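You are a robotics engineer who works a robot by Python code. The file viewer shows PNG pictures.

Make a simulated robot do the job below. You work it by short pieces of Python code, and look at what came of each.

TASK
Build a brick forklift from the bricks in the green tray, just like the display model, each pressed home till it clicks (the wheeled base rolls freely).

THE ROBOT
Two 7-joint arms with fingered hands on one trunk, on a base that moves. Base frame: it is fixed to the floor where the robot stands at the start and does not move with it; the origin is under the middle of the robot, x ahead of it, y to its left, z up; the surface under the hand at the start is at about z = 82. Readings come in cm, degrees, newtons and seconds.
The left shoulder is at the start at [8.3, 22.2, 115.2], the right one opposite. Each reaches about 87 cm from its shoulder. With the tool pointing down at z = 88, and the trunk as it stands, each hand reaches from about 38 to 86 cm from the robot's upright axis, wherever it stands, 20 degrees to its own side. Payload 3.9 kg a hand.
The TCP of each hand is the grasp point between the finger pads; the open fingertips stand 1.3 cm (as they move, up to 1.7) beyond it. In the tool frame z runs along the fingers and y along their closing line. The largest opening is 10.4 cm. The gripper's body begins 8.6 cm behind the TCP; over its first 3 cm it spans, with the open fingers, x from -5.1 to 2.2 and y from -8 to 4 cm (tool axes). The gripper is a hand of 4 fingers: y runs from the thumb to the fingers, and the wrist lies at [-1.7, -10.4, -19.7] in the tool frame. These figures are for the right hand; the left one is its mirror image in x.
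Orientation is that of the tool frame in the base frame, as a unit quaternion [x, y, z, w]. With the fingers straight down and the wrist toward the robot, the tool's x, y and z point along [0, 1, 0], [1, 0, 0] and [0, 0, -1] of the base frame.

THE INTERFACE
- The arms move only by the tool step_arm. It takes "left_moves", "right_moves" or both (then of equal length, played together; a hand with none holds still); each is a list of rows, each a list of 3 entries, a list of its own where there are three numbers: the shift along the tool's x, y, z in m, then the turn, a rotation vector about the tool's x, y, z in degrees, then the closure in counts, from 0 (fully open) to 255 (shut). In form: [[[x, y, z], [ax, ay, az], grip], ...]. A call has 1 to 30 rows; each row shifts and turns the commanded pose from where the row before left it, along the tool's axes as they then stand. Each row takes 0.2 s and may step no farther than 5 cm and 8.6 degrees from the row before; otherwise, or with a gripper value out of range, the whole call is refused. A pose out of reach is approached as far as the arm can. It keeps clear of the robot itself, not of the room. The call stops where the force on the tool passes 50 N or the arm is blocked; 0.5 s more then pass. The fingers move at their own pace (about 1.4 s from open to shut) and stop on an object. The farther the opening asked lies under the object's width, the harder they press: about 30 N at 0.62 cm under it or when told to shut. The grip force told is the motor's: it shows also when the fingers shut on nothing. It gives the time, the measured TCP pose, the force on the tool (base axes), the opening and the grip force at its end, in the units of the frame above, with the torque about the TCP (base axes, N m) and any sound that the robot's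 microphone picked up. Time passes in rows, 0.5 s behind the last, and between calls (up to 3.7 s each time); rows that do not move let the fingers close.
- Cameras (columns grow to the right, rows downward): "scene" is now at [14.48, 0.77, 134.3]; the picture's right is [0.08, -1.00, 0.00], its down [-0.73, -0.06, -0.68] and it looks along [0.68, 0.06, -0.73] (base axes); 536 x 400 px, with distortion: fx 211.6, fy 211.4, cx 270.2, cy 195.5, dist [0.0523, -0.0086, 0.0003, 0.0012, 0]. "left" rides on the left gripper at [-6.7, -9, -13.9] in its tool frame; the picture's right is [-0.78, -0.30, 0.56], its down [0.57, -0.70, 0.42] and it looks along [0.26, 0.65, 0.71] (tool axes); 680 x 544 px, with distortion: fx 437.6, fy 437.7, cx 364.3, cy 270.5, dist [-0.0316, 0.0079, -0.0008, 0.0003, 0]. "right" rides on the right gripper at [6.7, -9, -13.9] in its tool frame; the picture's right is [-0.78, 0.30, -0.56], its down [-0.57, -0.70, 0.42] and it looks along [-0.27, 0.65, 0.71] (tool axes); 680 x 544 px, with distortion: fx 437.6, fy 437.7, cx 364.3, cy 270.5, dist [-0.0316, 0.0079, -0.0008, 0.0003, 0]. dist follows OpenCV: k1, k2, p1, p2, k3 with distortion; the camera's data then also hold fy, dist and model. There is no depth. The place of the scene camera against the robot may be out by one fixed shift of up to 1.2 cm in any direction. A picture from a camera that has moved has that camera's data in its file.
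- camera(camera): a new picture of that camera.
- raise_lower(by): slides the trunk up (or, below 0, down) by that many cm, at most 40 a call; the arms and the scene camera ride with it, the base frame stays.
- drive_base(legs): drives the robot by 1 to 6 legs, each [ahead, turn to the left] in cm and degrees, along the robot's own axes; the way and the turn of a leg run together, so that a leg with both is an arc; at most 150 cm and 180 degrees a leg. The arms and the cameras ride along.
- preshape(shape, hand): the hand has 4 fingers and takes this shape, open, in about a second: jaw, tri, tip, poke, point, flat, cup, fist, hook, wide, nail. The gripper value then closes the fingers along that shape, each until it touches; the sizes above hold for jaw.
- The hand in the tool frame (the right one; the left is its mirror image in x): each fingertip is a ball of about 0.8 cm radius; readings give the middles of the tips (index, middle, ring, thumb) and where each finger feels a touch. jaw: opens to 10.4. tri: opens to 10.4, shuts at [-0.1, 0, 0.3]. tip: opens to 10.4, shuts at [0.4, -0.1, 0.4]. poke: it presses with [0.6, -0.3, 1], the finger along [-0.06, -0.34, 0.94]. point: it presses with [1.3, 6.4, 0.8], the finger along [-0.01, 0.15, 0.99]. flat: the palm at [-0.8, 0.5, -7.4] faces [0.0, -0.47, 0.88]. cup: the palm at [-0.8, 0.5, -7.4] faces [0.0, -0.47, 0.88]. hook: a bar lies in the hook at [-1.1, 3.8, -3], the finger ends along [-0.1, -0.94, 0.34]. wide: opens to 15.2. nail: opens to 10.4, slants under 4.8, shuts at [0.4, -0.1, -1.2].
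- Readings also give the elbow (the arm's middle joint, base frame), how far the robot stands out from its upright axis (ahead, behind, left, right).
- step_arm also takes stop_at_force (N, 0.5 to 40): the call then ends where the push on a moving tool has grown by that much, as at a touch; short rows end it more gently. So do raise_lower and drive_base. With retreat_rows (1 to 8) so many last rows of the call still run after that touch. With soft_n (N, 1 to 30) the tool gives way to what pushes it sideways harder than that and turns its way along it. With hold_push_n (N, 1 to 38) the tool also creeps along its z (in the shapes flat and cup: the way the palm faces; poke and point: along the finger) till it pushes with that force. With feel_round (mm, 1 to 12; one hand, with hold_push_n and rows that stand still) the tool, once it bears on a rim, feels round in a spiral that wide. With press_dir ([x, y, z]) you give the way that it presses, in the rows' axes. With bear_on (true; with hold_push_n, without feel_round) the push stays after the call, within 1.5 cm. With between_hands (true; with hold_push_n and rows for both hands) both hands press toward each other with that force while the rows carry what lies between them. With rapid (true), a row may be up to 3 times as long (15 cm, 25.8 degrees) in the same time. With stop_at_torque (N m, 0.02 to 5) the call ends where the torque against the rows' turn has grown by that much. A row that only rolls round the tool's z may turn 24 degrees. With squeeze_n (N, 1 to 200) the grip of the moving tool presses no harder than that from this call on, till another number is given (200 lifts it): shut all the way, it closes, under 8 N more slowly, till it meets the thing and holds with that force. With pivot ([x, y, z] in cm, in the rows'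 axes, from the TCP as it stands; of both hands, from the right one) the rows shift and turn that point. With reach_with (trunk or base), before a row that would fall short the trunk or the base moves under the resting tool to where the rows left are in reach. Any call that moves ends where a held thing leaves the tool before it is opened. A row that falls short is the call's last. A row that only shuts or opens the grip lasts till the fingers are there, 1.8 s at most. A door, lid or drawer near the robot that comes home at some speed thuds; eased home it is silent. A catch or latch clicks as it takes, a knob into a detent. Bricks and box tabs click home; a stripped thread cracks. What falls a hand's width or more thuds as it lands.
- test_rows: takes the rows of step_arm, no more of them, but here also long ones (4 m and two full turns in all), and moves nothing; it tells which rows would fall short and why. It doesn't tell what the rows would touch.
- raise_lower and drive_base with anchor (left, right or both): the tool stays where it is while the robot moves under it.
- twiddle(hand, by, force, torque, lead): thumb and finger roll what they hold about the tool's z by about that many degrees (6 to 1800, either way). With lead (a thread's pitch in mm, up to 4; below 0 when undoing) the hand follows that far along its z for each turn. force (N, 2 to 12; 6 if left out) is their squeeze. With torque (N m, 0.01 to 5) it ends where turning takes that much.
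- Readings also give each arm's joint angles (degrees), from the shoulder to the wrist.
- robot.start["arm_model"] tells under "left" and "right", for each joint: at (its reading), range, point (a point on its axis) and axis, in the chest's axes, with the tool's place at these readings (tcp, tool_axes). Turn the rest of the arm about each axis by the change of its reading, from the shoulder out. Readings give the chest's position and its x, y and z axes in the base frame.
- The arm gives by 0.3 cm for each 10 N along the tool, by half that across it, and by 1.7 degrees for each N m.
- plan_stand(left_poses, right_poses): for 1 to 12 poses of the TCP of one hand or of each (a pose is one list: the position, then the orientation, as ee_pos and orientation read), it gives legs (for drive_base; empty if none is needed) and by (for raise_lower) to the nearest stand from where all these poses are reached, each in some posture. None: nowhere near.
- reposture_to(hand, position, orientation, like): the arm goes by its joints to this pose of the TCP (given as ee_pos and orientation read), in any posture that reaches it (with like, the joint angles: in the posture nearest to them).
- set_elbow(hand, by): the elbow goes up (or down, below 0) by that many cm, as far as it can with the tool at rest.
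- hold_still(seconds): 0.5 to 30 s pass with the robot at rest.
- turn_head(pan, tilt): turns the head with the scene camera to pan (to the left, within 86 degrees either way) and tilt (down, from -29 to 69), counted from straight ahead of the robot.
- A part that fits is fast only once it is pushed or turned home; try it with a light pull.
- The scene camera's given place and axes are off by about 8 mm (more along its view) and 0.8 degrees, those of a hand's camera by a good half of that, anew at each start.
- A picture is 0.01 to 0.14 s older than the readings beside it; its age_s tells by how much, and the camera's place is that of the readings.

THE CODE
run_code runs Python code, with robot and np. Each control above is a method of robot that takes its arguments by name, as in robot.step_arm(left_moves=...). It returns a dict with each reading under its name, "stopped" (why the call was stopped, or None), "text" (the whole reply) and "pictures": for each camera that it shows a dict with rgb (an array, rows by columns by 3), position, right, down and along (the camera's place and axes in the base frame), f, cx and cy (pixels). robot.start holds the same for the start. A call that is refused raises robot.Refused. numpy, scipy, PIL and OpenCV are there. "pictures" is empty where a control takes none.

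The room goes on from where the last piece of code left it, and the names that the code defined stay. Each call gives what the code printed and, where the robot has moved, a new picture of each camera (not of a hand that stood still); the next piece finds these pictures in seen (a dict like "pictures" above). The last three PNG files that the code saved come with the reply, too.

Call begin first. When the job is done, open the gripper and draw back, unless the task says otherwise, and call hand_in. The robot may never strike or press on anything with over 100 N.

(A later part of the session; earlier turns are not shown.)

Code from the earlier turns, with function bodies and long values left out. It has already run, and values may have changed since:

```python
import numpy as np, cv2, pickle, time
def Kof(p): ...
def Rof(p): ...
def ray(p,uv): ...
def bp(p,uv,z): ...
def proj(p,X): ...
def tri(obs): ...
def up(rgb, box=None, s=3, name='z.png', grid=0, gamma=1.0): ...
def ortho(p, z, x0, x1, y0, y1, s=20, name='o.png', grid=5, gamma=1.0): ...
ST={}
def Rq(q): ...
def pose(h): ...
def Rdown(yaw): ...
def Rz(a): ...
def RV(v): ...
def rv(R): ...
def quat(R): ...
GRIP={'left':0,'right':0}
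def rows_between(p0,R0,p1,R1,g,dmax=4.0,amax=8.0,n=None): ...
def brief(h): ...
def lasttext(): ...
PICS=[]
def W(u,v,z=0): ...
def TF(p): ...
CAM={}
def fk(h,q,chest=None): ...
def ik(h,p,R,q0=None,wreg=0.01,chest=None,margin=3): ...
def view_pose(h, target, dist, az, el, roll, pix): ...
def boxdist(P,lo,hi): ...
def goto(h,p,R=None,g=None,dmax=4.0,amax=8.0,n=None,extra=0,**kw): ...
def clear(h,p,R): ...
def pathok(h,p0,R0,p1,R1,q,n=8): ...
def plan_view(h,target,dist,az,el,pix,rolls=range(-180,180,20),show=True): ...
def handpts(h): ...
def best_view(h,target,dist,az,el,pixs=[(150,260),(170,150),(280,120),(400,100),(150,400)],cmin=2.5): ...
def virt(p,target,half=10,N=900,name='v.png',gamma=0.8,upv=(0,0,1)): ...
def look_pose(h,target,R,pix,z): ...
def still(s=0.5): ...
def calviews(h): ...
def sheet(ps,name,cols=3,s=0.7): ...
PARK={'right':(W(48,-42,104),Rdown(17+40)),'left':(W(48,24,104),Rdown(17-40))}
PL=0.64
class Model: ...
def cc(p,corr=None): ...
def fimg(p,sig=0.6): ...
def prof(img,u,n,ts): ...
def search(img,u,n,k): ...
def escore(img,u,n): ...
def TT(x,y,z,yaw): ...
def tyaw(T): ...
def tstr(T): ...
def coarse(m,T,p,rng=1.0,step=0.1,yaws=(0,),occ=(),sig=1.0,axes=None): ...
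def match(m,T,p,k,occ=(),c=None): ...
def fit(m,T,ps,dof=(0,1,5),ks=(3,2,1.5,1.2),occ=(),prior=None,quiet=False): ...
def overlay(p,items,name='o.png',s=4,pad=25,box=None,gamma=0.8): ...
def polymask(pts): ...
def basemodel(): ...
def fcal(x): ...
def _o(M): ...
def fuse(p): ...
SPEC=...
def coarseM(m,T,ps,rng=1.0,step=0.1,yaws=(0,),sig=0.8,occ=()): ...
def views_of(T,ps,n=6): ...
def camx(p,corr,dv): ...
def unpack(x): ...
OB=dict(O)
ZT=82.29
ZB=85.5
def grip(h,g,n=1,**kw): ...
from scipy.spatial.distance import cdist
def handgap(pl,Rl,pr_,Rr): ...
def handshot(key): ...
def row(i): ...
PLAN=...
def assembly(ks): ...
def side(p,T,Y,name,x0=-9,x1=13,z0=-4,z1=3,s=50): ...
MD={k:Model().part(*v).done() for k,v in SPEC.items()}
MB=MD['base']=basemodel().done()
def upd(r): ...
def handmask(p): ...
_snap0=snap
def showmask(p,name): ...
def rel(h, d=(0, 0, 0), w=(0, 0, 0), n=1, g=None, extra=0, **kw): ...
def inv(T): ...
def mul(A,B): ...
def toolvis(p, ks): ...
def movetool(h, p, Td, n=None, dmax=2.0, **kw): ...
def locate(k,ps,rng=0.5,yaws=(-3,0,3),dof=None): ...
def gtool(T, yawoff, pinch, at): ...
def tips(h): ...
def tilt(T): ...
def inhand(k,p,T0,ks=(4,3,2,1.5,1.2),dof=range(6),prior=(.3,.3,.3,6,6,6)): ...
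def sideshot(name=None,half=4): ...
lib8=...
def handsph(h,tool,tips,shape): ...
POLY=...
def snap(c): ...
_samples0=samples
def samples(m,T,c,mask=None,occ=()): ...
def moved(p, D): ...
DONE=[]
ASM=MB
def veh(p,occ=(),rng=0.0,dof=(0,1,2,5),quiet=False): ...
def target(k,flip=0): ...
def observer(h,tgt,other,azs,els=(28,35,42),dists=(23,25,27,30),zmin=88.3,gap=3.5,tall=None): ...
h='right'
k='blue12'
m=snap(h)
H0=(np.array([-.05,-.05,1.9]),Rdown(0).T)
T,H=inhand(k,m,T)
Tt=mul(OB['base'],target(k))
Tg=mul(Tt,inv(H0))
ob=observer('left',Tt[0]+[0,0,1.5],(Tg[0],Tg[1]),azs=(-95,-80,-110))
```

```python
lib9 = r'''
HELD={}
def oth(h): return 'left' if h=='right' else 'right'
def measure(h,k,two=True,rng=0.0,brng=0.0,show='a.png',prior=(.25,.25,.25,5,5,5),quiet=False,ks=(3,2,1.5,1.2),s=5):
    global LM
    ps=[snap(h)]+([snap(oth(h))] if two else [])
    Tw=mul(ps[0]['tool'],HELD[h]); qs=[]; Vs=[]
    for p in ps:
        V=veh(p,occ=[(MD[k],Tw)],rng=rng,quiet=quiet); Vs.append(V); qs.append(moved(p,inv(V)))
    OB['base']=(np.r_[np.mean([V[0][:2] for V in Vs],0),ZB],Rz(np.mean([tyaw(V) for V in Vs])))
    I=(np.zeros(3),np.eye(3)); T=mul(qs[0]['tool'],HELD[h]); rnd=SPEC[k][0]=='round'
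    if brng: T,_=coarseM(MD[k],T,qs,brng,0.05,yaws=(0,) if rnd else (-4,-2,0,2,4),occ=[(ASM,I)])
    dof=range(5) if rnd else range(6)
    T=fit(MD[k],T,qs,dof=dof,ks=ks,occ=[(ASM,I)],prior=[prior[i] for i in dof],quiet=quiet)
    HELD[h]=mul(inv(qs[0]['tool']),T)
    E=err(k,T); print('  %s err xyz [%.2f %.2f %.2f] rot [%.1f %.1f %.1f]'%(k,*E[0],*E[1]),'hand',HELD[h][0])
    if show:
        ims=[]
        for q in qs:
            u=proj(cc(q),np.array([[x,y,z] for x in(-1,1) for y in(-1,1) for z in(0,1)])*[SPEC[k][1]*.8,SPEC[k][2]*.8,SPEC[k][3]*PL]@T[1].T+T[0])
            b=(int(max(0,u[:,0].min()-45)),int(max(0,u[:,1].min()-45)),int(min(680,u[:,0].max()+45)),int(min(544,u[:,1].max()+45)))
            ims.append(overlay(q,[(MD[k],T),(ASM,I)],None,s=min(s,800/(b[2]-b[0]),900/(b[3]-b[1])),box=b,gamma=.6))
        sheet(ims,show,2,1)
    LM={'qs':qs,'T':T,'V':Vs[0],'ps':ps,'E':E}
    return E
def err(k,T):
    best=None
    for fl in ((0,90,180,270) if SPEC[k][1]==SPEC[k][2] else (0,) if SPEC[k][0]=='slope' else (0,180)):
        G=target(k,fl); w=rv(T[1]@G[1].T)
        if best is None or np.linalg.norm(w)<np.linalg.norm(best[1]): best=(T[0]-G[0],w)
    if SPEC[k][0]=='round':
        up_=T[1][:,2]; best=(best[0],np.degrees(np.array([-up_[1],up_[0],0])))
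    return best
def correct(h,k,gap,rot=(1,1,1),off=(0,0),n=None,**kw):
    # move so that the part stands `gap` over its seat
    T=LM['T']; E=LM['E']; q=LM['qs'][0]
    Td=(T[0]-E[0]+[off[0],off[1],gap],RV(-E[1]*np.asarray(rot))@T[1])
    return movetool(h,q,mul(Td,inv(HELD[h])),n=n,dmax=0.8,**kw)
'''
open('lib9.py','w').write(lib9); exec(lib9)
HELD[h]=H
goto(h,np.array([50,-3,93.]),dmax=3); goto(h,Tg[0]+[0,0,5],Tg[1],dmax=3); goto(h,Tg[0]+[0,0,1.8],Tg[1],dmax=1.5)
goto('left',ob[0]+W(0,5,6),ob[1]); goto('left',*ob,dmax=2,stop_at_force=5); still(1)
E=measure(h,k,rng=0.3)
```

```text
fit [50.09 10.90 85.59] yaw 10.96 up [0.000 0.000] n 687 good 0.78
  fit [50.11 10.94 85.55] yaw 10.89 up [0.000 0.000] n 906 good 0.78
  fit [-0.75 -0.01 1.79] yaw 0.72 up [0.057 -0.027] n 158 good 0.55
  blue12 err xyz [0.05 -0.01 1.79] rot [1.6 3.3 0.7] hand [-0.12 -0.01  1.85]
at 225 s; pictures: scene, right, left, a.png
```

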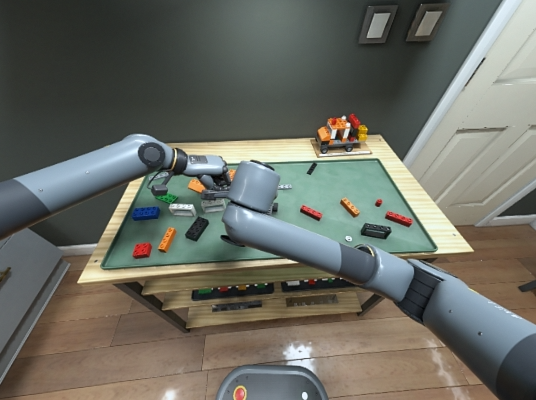

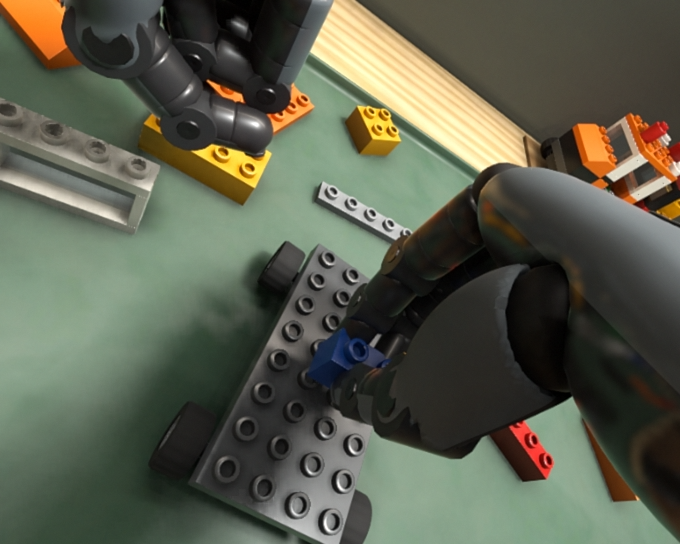

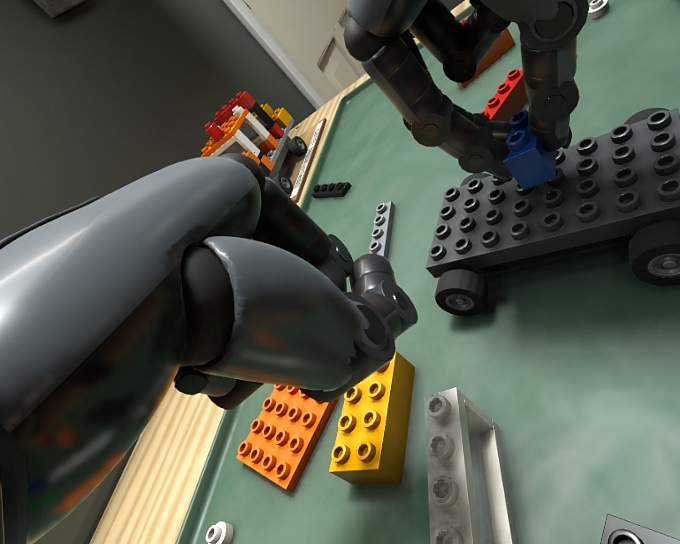

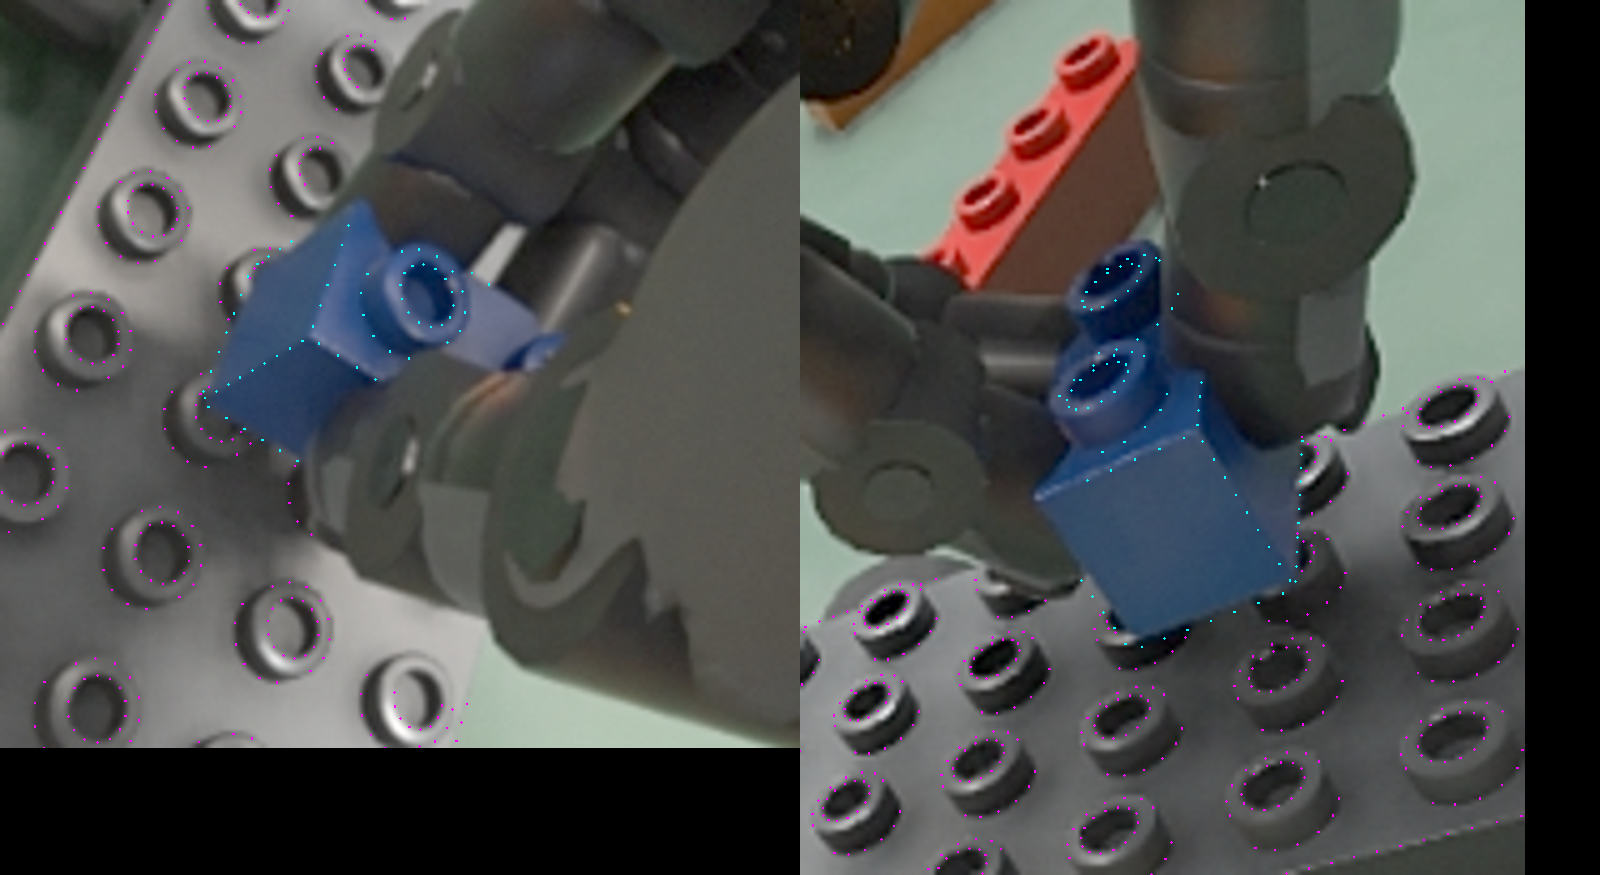

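```python
lib10 = r'''
def fscore(m,T,ps,occ=()):
    s=0;N=0
    for p in ps:
        c=cc(p); idx,u,n=samples(m,T,c,p.get('mask'),occ)
        if len(idx)==0: continue
        t,w=search(fimg(p),u,n,1.5); s+=(w*np.exp(-.5*(t/.5)**2)).sum(); N+=len(idx)
    return s/max(N,1),N
def msfit(m,T,ps,dof=range(6),occ=(),prior=None,N=10,sp=(.15,.15,.15,2.5,2.5,2.5),quiet=False,ks=(4,2.5,1.5,1.2)):
    rs=np.random.RandomState(1); dof=list(dof); best=None
    for i in range(N):
        d=np.zeros(6)
        if i: d[dof]=(rs.randn(6)*sp)[dof]
        B=T if (best is None or i<N*0.6) else best[1]
        if i>=N*0.6: d*=.5
        T1=fit(m,(B[0]+d[:3],RV(d[3:])@B[1]),ps,dof,ks,occ,prior,True); s,n=fscore(m,T1,ps,occ)
        if best is None or s>best[0]: best=(s,T1,n)
    T1=fit(m,best[1],ps,dof,(1.5,1.2),occ,prior,True)
    if not quiet: print('  msfit',tstr(T1),'score %.2f n %d'%fscore(m,T1,ps,occ))
    return T1
'''
open('lib10.py','w').write(lib10); exec(lib10)
lib9=lib9.replace("T=fit(MD[k],T,qs,dof=dof,ks=ks,occ=[(ASM,I)],prior=[prior[i] for i in dof],quiet=quiet)","T=msfit(MD[k],T,qs,dof=dof,occ=[(ASM,I)],prior=[prior[i] for i in dof],quiet=quiet,N=N)").replace("s=5):\n    global LM","s=5,N=10):\n    global LM").replace("HELD={}\n","")
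open('lib9.py','w').write(lib9); exec(lib9)
t0=time.time(); E=measure(h,k); print(time.time()-t0)
```

```text
fit [50.09 10.90 85.59] yaw 10.96 up [0.000 0.000] n 682 good 0.78
  fit [50.11 10.94 85.55] yaw 10.89 up [0.000 0.000] n 904 good 0.78
  msfit [-0.81 0.00 1.92] yaw 0.44 up [0.056 -0.008] score 0.57 n 165
  blue12 err xyz [-0.01 0.00 1.92] rot [0.5 3.2 0.4] hand [-0.1  -0.07  1.71]
7.270293474197388
at 225 s; pictures: a.png
```

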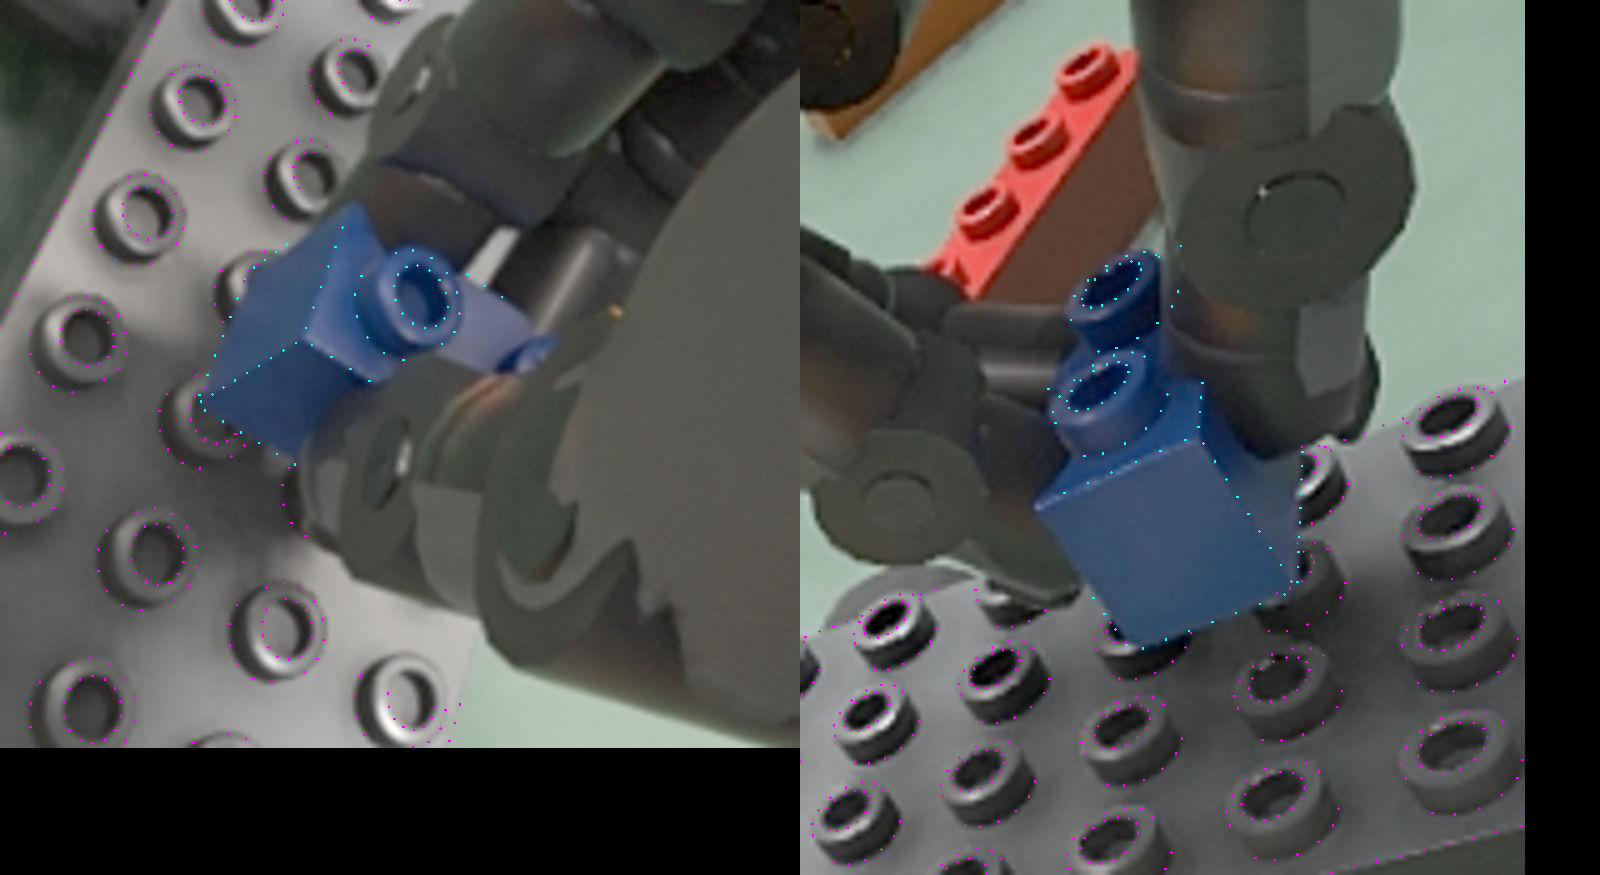

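```python
VERB=True
_upd=upd
def upd(r):
    global VERB
    v=VERB; VERB=False; _upd(r); VERB=v
    for hh in('left','right'): ST[hh+'_touch']=r.get(hh+'_touch')
    ex=[l for l in r['text'].split('\n') if not any(l.startswith(k) for k in ('left_ee','right_ee','left_ori','right_ori','left_wrist','right_wrist','left_mo','right_mo','left_me','right_me','left_gr','right_gr','left_sh','right_sh','left_fingertips','right_fingertips','left_j','right_j','left_el','right_el','clock','trunk travel','robot x','stands out','chest','head pan','right joints allow','left joints allow','left_touch','right_touch'))]
    if ex: print('   >>',ex)
    return r
correct(h,k,0.65); still(.5); E=measure(h,k,show=None,quiet=True,N=5)
correct(h,k,0.5); still(.5); E=measure(h,k,show=None,quiet=True,N=5); print(ST['right_mean force'])
for i in range(4):
    rel(h,(0,0,-.1),extra=3); print(ST['right_ee_pos'],ST['right_mean force'],ST['right_moment'])
    if ST['right_mean force'][2]>4: break
E=measure(h,k,quiet=True,N=5)
```

```text
blue12 err xyz [0.06 0.02 0.60] rot [-0.0 -0.2 -0.0] hand [-0.12 -0.06  1.71]
  blue12 err xyz [0.03 0.01 0.52] rot [-0.5 -0.2 -0.1] hand [-0.14 -0.05  1.72]
[0.17, -0.19, -0.09]
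[49.37, 10.92, 87.77] [-0.08, -0.05, 0.15] [0.04, -0.01, 0.01]
[49.27, 10.91, 87.69] [0.03, 0.33, 1.58] [0.04, 0.0, -0.04]
[49.27, 10.91, 87.67] [0.2, -0.45, 2.23] [0.05, -0.02, 0.02]
[49.19, 10.95, 87.55] [0.2, -0.28, 4.14] [0.01, 0.01, 0.0]
  blue12 err xyz [0.02 -0.03 0.29] rot [-1.8 0.7 -0.2] hand [-0.18 -0.06  1.69]
at 231 s; pictures: scene, right, a.png
```

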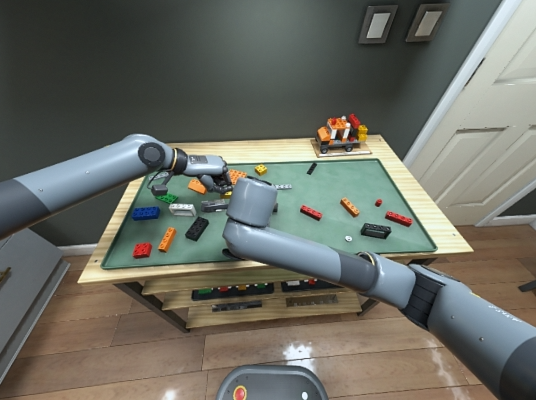

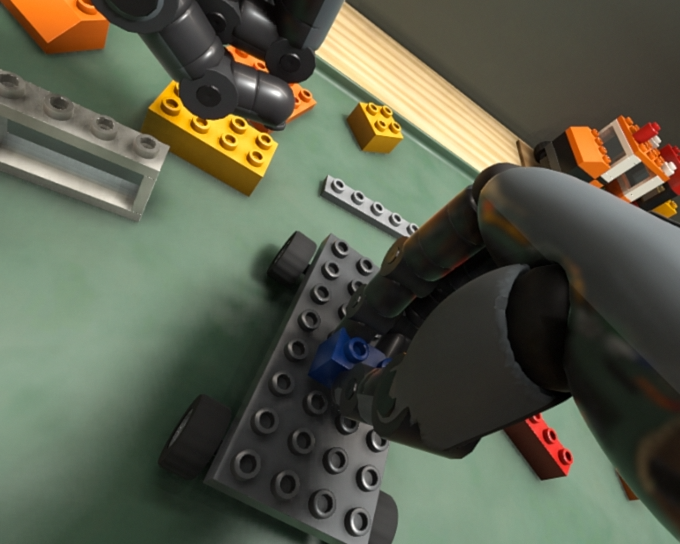

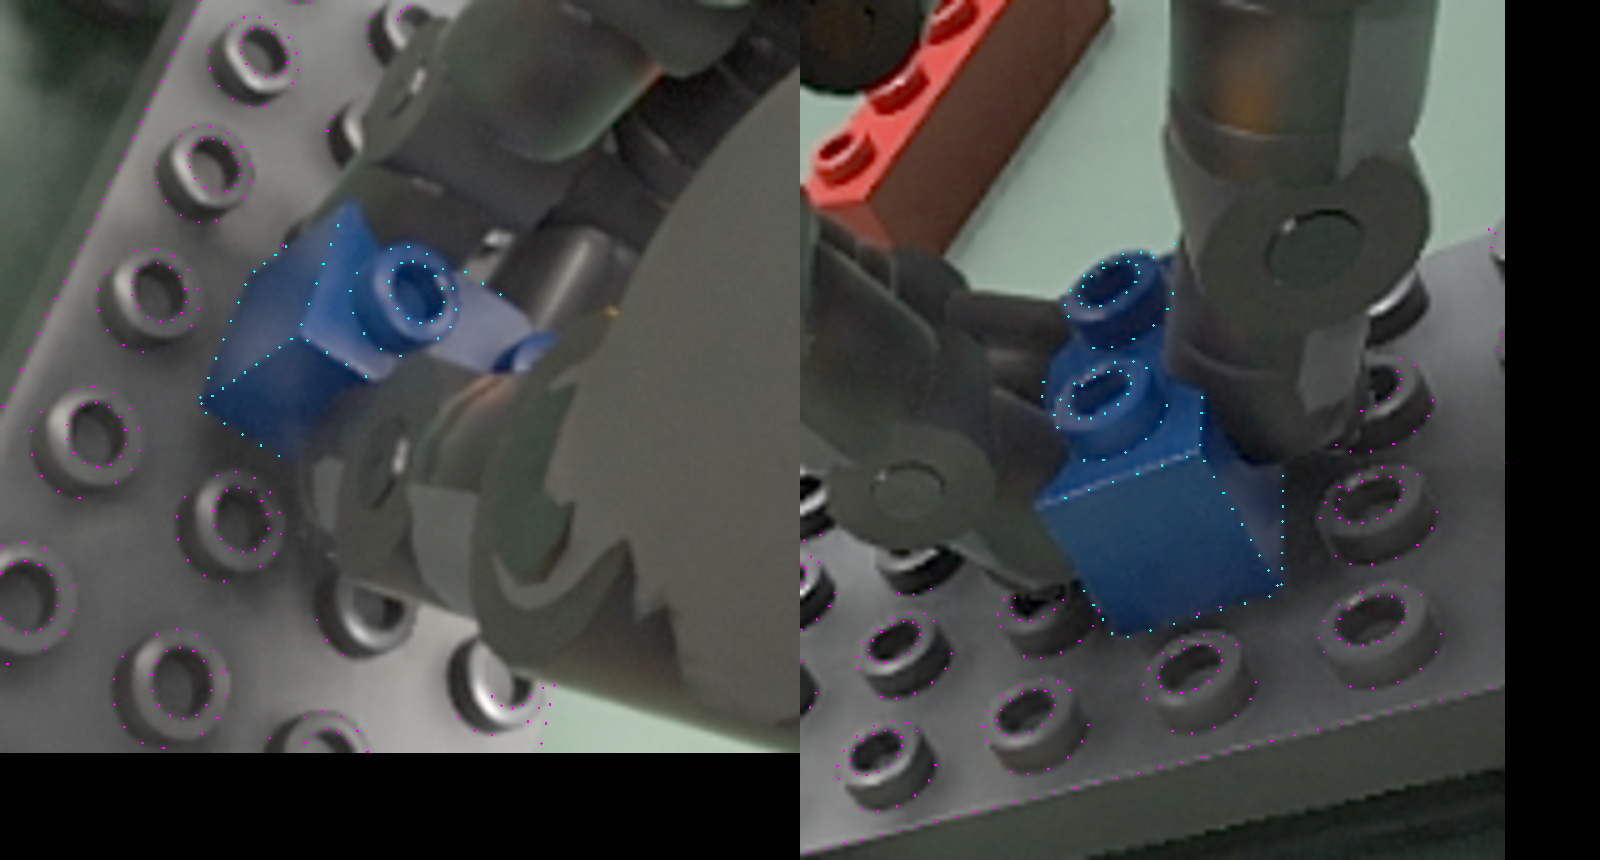

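```python
for i in range(7):
    r=rel(h,(0,0,-.1),extra=3); print(ST['right_ee_pos'],ST['right_mean force'],ST['right_moment'])
    if ST['right_mean force'][2]>16 or 'click' in r['text']: break
E=measure(h,k,quiet=True,N=5); print(ST['text'])
```

```text
[49.17, 10.83, 87.44] [-0.24, -0.03, 3.86] [-0.03, 0.0, 0.01]
[49.17, 10.8, 87.41] [-0.22, 0.35, 4.29] [0.0, -0.02, -0.01]
[49.21, 10.8, 87.43] [0.43, -0.09, 4.83] [0.01, 0.0, 0.03]
   >> ['heard: click']
[49.2, 10.78, 87.41] [-0.02, 0.92, 5.77] [0.02, -0.01, 0.03]
  blue12 err xyz [0.05 -0.20 -0.10] rot [-0.0 2.5 -0.2] hand [-0.17 -0.06  1.82]
clock: 234.8
left_ee_pos: [52.84, 22.36, 89.27]
left_orientation: [0.927, 0.35, 0.048, 0.123]
left_wrist_force: [-0.1, 0.0, -0.4]
left_mean force: [-0.15, 0.0, -0.17]
left_moment: [-0.01, -0.03, -0.03]
left_gripper_width: 0.0
left_grasp_force: 0.1
left_shape: fist
left_fingertips: [[-0.82, -0.51, -5.56], [1.1, -0.71, -5.67], [2.98, -0.84, -6.12], [-2.01, 1.64, -1.74]]
left_joint angles: [39.5, 71.0, -44.0, 111.2, 103.0, -41.7, -33.2]
left_elbow: [9.84, 42.92, 109.38]
right_ee_pos: [49.2, 10.78, 87.41]
right_orientation: [0.639, 0.768, 0.023, 0.018]
right_wrist_force: [0.4, 0.3, 6.4]
right_mean force: [-0.02, 0.92, 5.77]
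right_moment: [0.02, -0.01, 0.03]
right_gripper_width: 0.34
right_grasp_force: 10.3
right_shape: tri
right_fingertips: [[0.87, 1.03, 0.4], [-1.12, 1.03, 0.41], [-3.07, -0.49, -6.43], [-0.08, -1.09, 0.28]]
right_touch: [[0.88, 0.76, 0.5], [-1.34, 0.8, 0.53], -, [0.1, -0.81, 0.38]]
right_joint angles: [38.6, 17.2, -60.7, 111.8, 2.7, -103.1, 77.8]
right_elbow: [37.08, -25.51, 93.85]
right joints allow a turn about the tool's z of: [20.0, -260.0]
trunk travel left (down, up): [-60.0, 34.0]
robot x, y, heading: [2.65, -8.6, 17.4]
stands out: [61.5, 23.9, 54.5, 32.6]
chest position: [3.07, -8.75, 115.04]
chest axes: [[0.9547, 0.2977, 0.0005], [-0.2977, 0.9547, -0.0002], [-0.0005, 0.0, 1.0]]
head pan, tilt: [0.0, 48.1]
heard: click
at 235 s; pictures: scene, a.png
```

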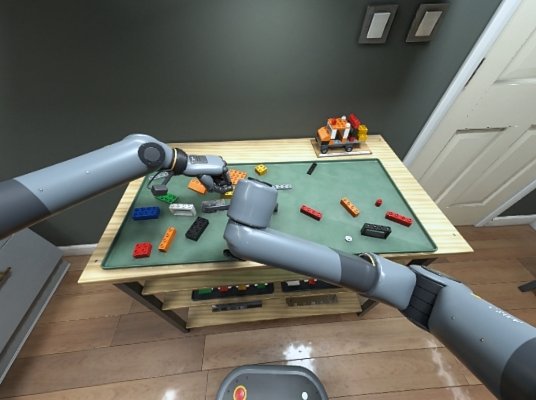

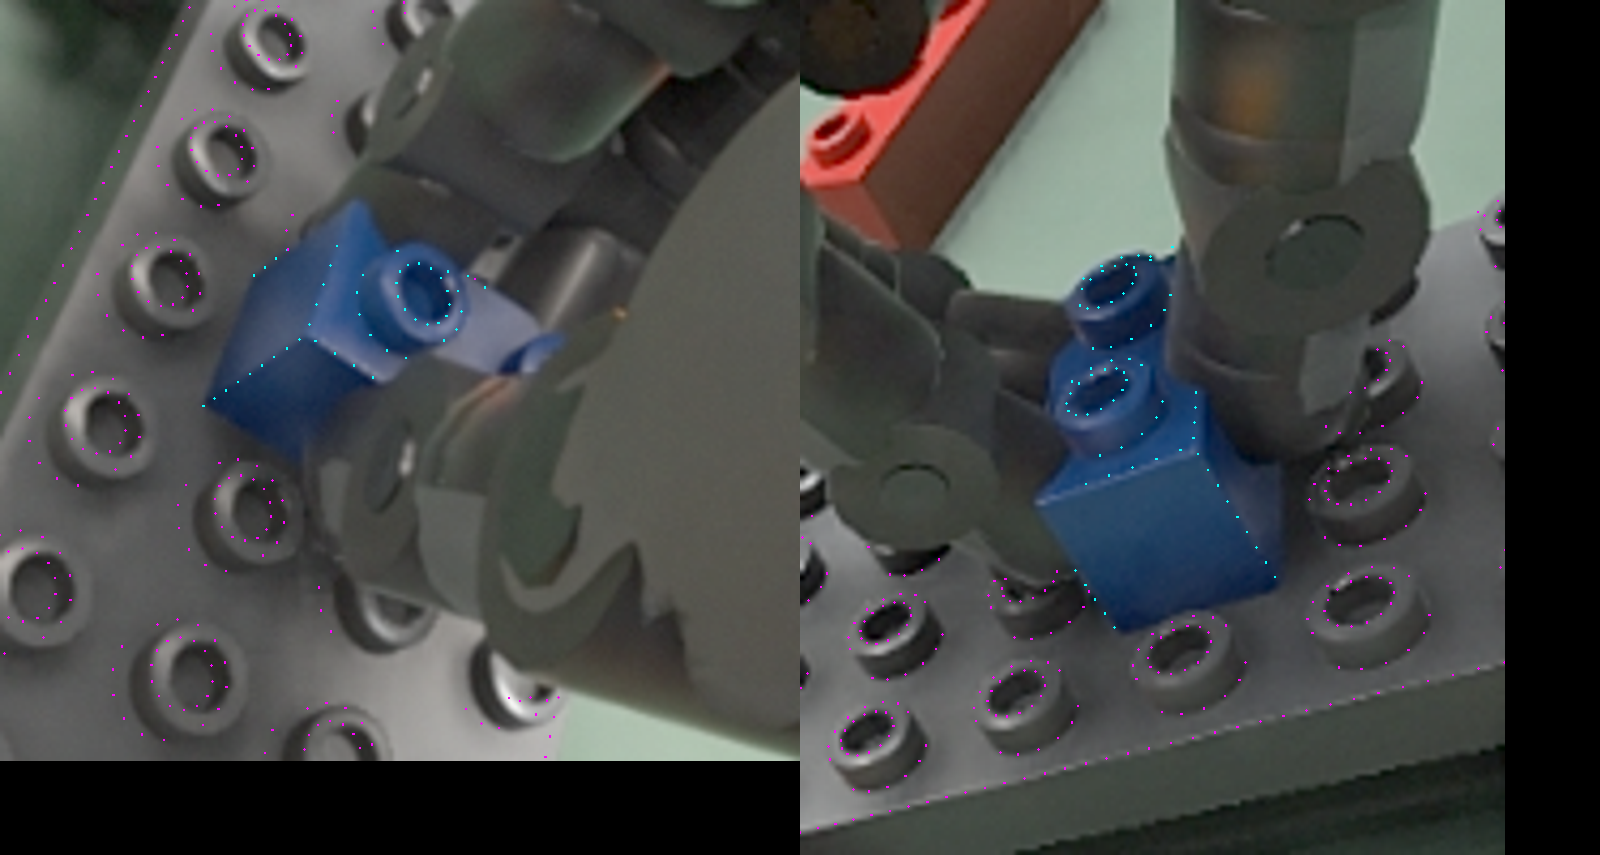

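```python
def veh(p,occ=(),rng=0.3,dof=(0,1,2,5),quiet=False):
    rng=max(rng,0.3); best=None
    for dz in (0,-.12,.12):
        T,s=coarseM(ASM,(OB['base'][0]+[0,0,dz],OB['base'][1]),[p],rng,0.06 if rng<.5 else .1,yaws=(-2,-1,0,1,2) if rng>.35 else (0,),occ=occ)
        T=fit(ASM,T,[p],dof=dof,ks=(2.5,1.5,1.2),occ=occ,quiet=True); s,n=fscore(ASM,T,[p],occ)
        if best is None or s>best[0]: best=(s,T,n)
    if not quiet or best[0]<0.45: print('  veh',p['cam'],tstr(best[1]),'score %.2f n %d'%(best[0],best[2]))
    return best[1]
def check(k,cams=('right','left'),show='a.png',rng=0.3,N=6,T0=None,s=4,sp=(.1,.1,.15,1.5,1.5,1.5)):
    global LM
    ps=[snap(c) for c in cams]; T=target(k) if T0 is None else T0; Tw=mul(OB['base'],T); I=(np.zeros(3),np.eye(3))
    Vs=[veh(p,occ=[(MD[k],Tw)],rng=rng) for p in ps]; qs=[moved(p,inv(V)) for p,V in zip(ps,Vs)]
    OB['base']=(np.r_[np.mean([V[0][:2] for V in Vs],0),ZB],Rz(np.mean([tyaw(V) for V in Vs])))
    dof=range(5) if SPEC[k][0]=='round' else range(6)
    T=msfit(MD[k],T,qs,dof=dof,occ=[(ASM,I)],prior=[(.3,.3,.3,5,5,5)[i] for i in dof],N=N,sp=sp); E=err(k,T)
    print('  %s err xyz [%.2f %.2f %.2f] rot [%.1f %.1f %.1f]'%(k,*E[0],*E[1])); LM={'qs':qs,'T':T,'V':Vs[0],'ps':ps,'E':E}
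    if show:
        ims=[]
        for q in qs:
            u=proj(cc(q),np.array([[x,y,z] for x in(-1,1) for y in(-1,1) for z in(0,1)])*[SPEC[k][1]*.8,SPEC[k][2]*.8,SPEC[k][3]*PL]@T[1].T+T[0])
            b=(int(max(0,u[:,0].min()-45)),int(max(0,u[:,1].min()-45)),int(min(680,u[:,0].max()+45)),int(min(544,u[:,1].max()+45)))
            if b[2]>b[0]+5 and b[3]>b[1]+5: ims.append(overlay(q,[(MD[k],T),(ASM,I)],None,s=min(s,800/(b[2]-b[0]),900/(b[3]-b[1])),box=b,gamma=.6))
        sheet(ims,show,2,1)
    return E
def accept(k):
    global ASM
    if k not in DONE: DONE.append(k)
    ASM=assembly(DONE); OB.pop(k,None); print('done:',DONE)
rel(h,(0,0,.1)); grip(h,190); brief(h); rel(h,(0,0,3),n=4); rel(h,W(1,-3,0),n=2); still(.5)
E=check(k)
```

```text
right t 237.4 p [49.06 10.67 87.4 ] yaw 10.4 z [0.052, 0.009, -0.999] F [0.9, -2.4, 3.2] M [-0.06, 0.04, 0.1] w 2.86 gf 0.1 stop None
  veh right [49.72 10.98 85.42] yaw 10.02 up [0.000 0.000] score 0.21 n 913
  veh left [49.56 10.85 85.39] yaw 9.72 up [0.000 0.000] score 0.30 n 814
  msfit [-1.11 -0.02 0.04] yaw -4.67 up [0.078 0.009] score 0.31 n 289
  blue12 err xyz [-0.31 -0.02 0.04] rot [-0.7 4.5 -4.6]
at 240 s; pictures: scene, right, a.png
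```

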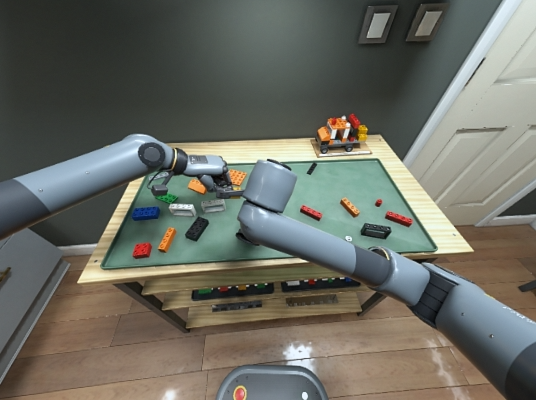

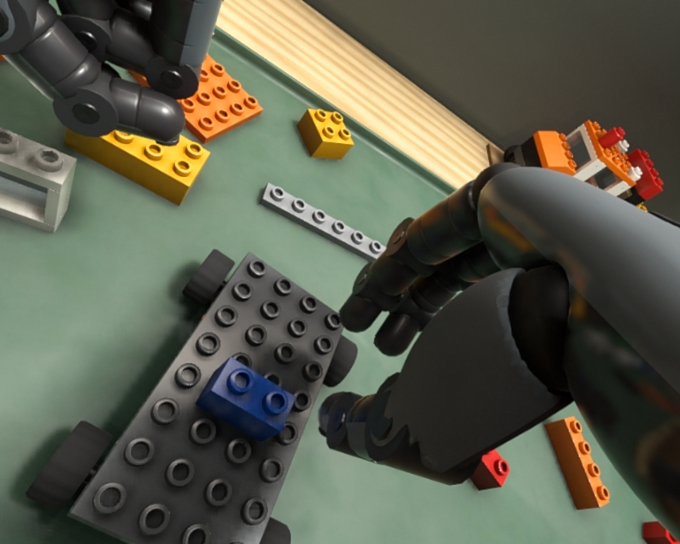

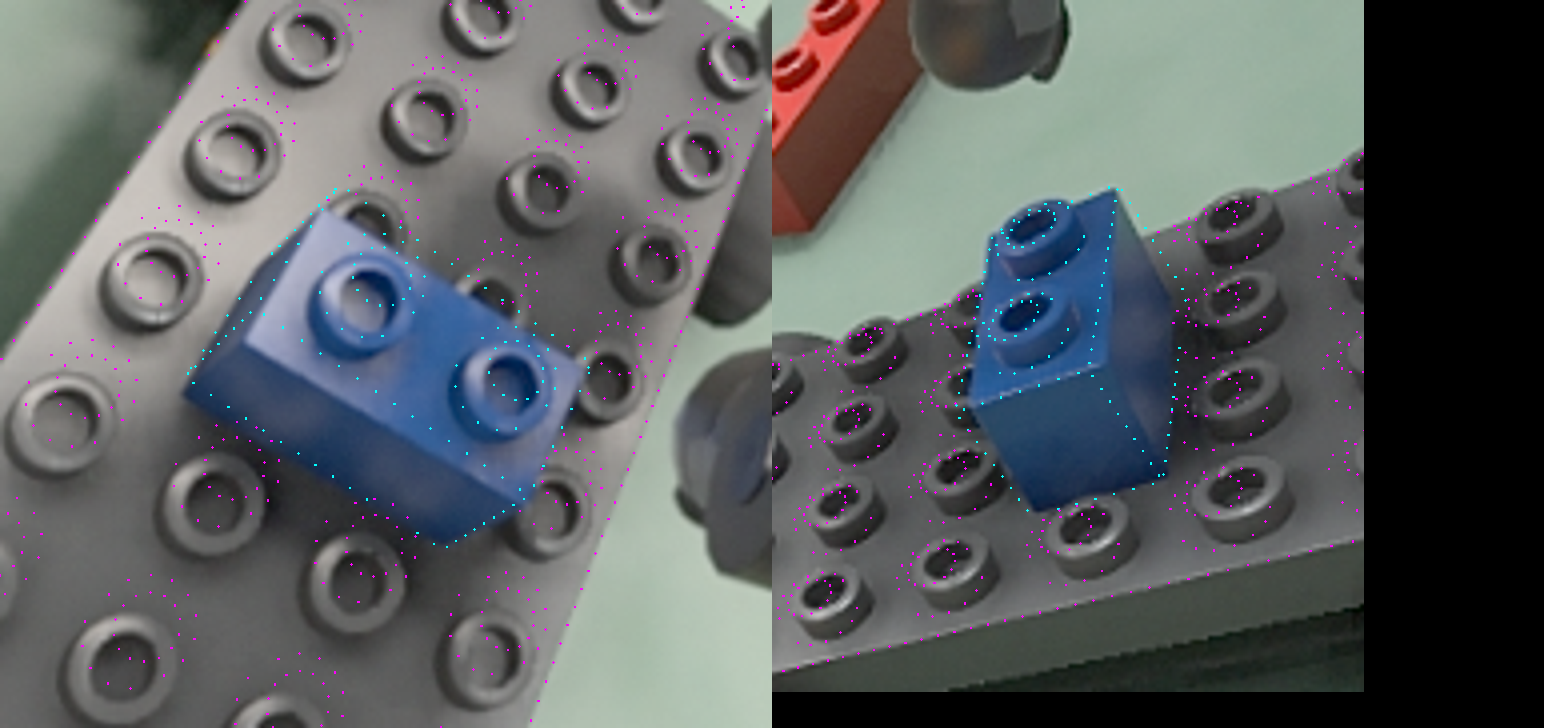

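```python
def veh(p,occ=(),rng=0.3,dof=(0,1,2,5),quiet=False):
    best=None
    for rg,st,yaws,dzs in ((0.3,.06,(0,),(0,-.12,.12)),(1.3,.1,(-3,-1.5,0,1.5,3),(0,)),(0.3,.06,(-1,0,1),(0,-.12,.12))):
        B=OB['base'] if best is None or rg>1 else (np.r_[best[1][0][:2],ZB],best[1][1])
        for dz in dzs:
            T,s=coarseM(ASM,(B[0]+[0,0,dz],B[1]),[p],rg,st,yaws=yaws,occ=occ)
            if T is None: continue
            T=fit(ASM,T,[p],dof=dof,ks=(2.5,1.5,1.2),occ=occ,quiet=True); s,n=fscore(ASM,T,[p],occ)
            if best is None or s>best[0]: best=(s,T,n)
        if best[0]>0.5 and rg<1: break
    if not quiet or best[0]<0.45: print('  veh',p['cam'],tstr(best[1]),'score %.2f n %d'%(best[0],best[2]))
    return best[1]
E=check(k); E=check(k)
```

```text
veh right [49.33 10.92 85.50] yaw 9.81 up [0.000 0.000] score 0.68 n 895
  veh left [49.26 10.92 85.53] yaw 9.61 up [0.000 0.000] score 0.65 n 791
  msfit [-0.78 -0.02 -0.01] yaw -0.16 up [0.005 0.005] score 0.54 n 296
  blue12 err xyz [0.02 -0.02 -0.01] rot [-0.3 0.3 -0.2]
  veh right [49.33 10.92 85.50] yaw 9.80 up [0.000 0.000] score 0.69 n 913
  veh left [49.26 10.93 85.53] yaw 9.62 up [0.000 0.000] score 0.67 n 805
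  msfit [-0.78 -0.02 -0.01] yaw -0.08 up [0.005 0.002] score 0.54 n 295
  blue12 err xyz [0.02 -0.02 -0.01] rot [-0.1 0.3 -0.1]
at 240 s; pictures: a.png
```

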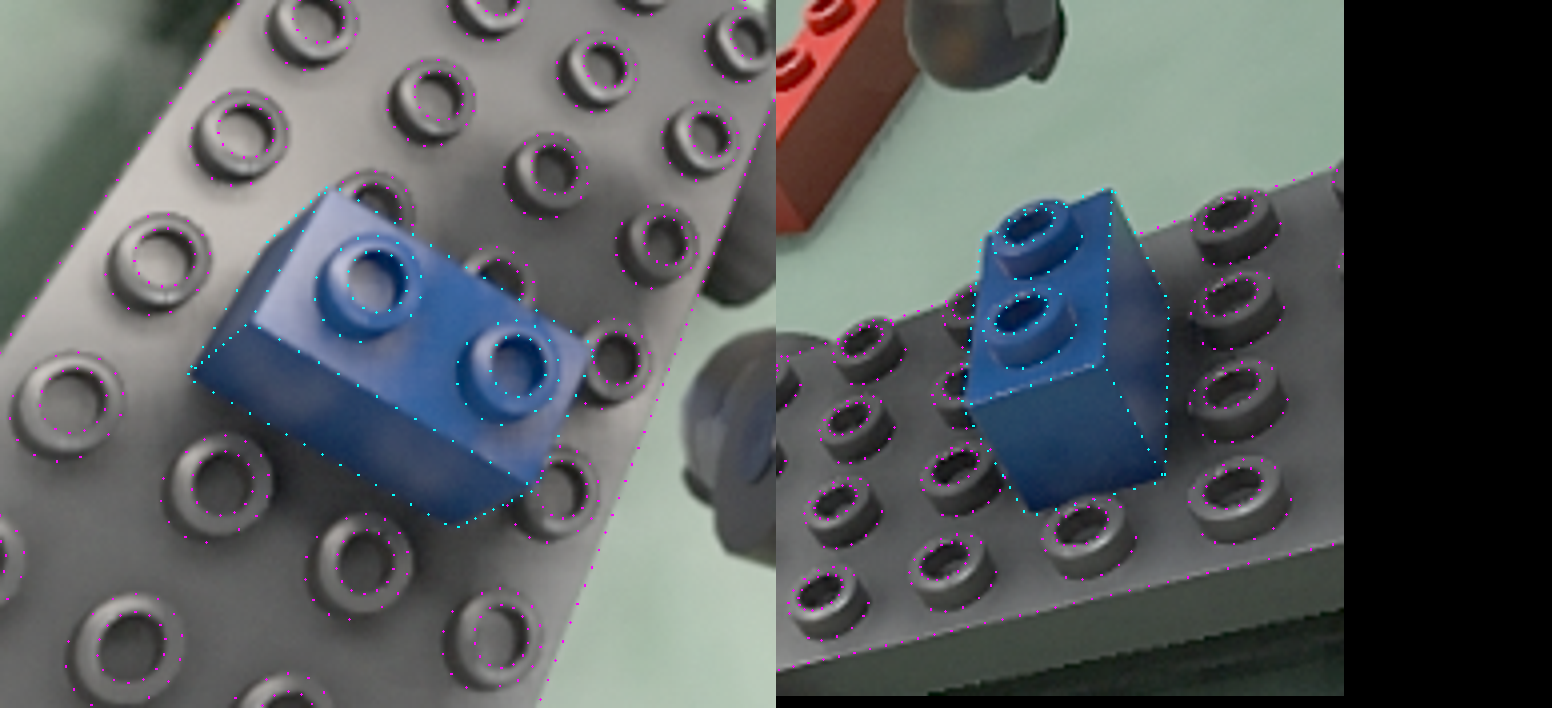

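```python
accept('blue12')
def arm(h): print('   ',h,ST[h+'_joint angles'],'elbow',TF(ST[h+'_elbow']))
goto('right',pose('right')[0]+W(0,-4,6)); goto('right',W(52,-32,100),Rdown(65)); upd(robot.preshape(shape='fist',hand='right')); GRIP['right']=0; arm('right')
h='left'; k='green'
goto(h,pose(h)[0]+W(0,3,6)); goto(h,OB[k][0]+[0,2,14],Rdown(-15)); upd(robot.preshape(shape='nail',hand=h)); grip(h,150,squeeze_n=5); grip(h,150,4); brief(h); tips(h); arm(h)
m=snap(h); OB[k]=locate(k,[m]); OB['blue24']=locate('blue24',[m])
print(CAM['left'][0])
```

```text
done: ['blue12']
    right [26.4, 46.5, -5.0, 123.5, 68.7, -92.3, -2.0] elbow [ 19.47 -52.12  98.95]
left t 251.0 p [49.64 44.05 96.21] yaw -15.4 z [-0.004, -0.001, -1.0] F [0.3, 0.4, 0.2] M [-0.04, 0.01, 0.01] w 4.35 gf 0.0 stop None
   tips [[-1.06, 2.8, -1.25], [1.1, -0.31, -4.61], [3.01, -0.73, -5.49], [-0.01, -2.98, -1.3]]
    left [42.5, 88.2, -40.6, 102.3, 98.5, -52.7, -9.7] elbow [ 20.16  39.53 116.91]
green score 6.1  fit [49.42 41.92 82.28] yaw -6.28 up [0.000 0.000] n 372 good 0.88
blue24 score 6.3  fit [41.89 42.94 82.28] yaw 24.88 up [0.000 0.000] n 243 good 0.84
[ -6.7   -8.89 -13.86]
at 251 s; pictures: scene, right, left
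```

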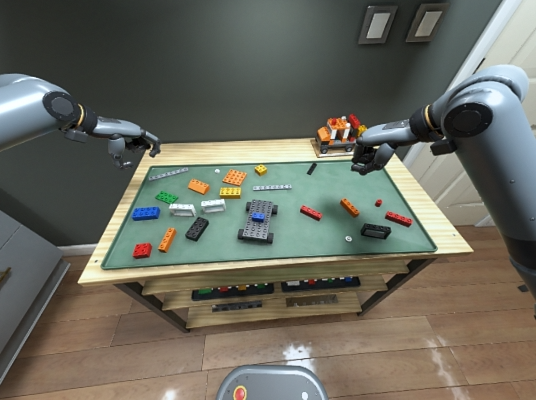

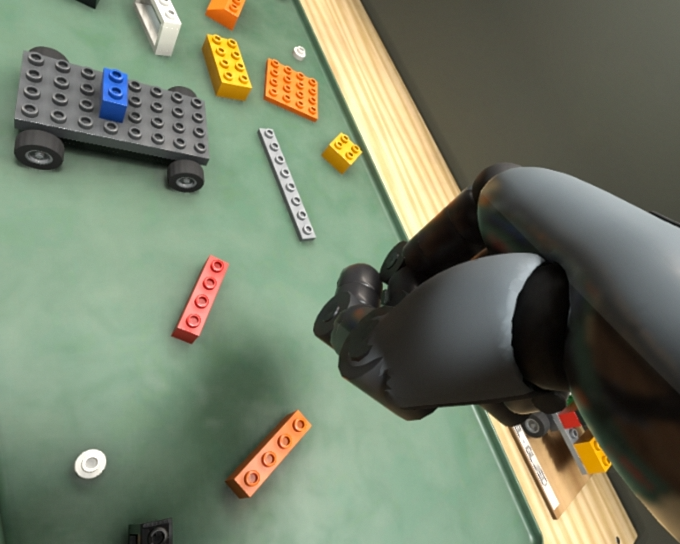

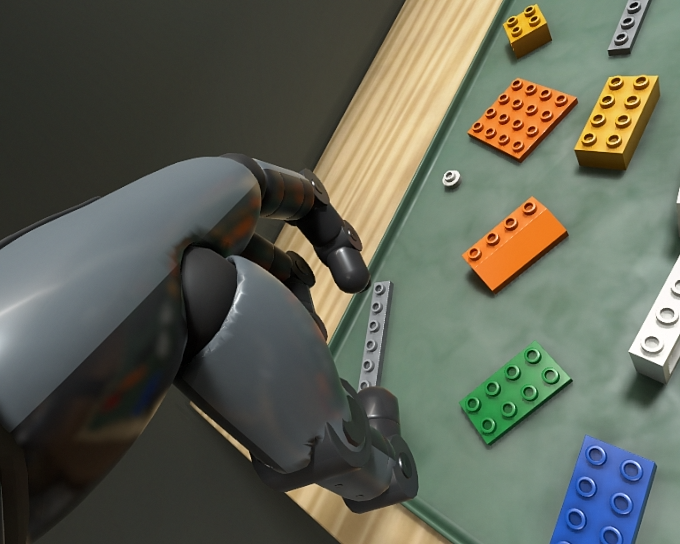

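```python
def clearance(h,Tg,skip=(),tips_=None,shape=None,show=True):
    S=handsph(h,Tg,ST[h+'_fingertips'] if tips_ is None else tips_,shape or ST[h+'_shape']); out=[]
    items=[(k,OB[k],np.array([SPEC[k][1]*.8,SPEC[k][2]*.8,SPEC[k][3]*PL+.2])) for k in OB if k!='base' and k not in skip]
    items+=[('*'+k,mul(OB['base'],target(k)),np.array([SPEC[k][1]*.8,SPEC[k][2]*.8,SPEC[k][3]*PL+.2])) for k in DONE if k not in skip]
    if 'base' not in skip: items.append(('base',(OB['base'][0]-[0,0,3.2],OB['base'][1]),np.array([6.4,4.5,3.3])))
    for k,T,e in items:
        P=(S[:,:3]-T[0])@T[1]; d=np.linalg.norm(np.maximum(0,np.maximum(np.array([-e[0],-e[1],0])-P,P-e)),axis=1)-S[:,3]
        out.append((round(float(d.min()),2),k))
    P=TF(S[:,:3]); low=S[:,2]-S[:,3]<ZT+1.0
    if low.any():
        P=P[low]; out.append((round(float((np.minimum.reduce([P[:,0]-TRAY[0],TRAY[1]-P[:,0],P[:,1]-TRAY[2],TRAY[3]-P[:,1]])-S[low,3]).min()),2),'rim'))
    out.sort()
    if show: print('   clear',out[:3])
    return out[0][0]
TRAY=(40.8,77.3,-52.5,29.5)
for yo in (0,11):
  for sh in (0,0.6,1.2):
    for bias in (0,0.3):
        Tg=gtool(OB[k],yo,(-.52,-.1,-1.25),(bias,sh,0.97)); print(yo,sh,bias,end=''); clearance(h,Tg,skip=[k])
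ortho(cc(PICS[-1]),82.9,34,66,28,58,30,'a.png',grid=2)
```

```text
0 0 0   clear [(-0.31, 'blue24'), (1.53, 'slope'), (3.43, 'rim')]
0 0 0.3   clear [(-0.06, 'blue24'), (1.47, 'slope'), (3.57, 'rim')]
0 0.6 0   clear [(-0.0, 'blue24'), (2.1, 'slope'), (2.9, 'rim')]
0 0.6 0.3   clear [(0.25, 'blue24'), (2.05, 'slope'), (3.03, 'rim')]
0 1.2 0   clear [(0.31, 'blue24'), (2.36, 'rim'), (2.68, 'slope')]
0 1.2 0.3   clear [(0.56, 'blue24'), (2.49, 'rim'), (2.64, 'slope')]
11 0 0   clear [(-0.81, 'blue24'), (2.56, 'slope'), (4.24, 'winA')]
11 0 0.3   clear [(-0.55, 'blue24'), (2.51, 'slope'), (4.19, 'winA')]
11 0.6 0   clear [(-0.5, 'blue24'), (3.15, 'slope'), (3.73, 'rim')]
11 0.6 0.3   clear [(-0.24, 'blue24'), (3.1, 'slope'), (3.86, 'rim')]
11 1.2 0   clear [(-0.19, 'blue24'), (3.19, 'rim'), (3.74, 'slope')]
11 1.2 0.3   clear [(0.07, 'blue24'), (3.32, 'rim'), (3.69, 'slope')]
at 251 s; pictures: a.png
```

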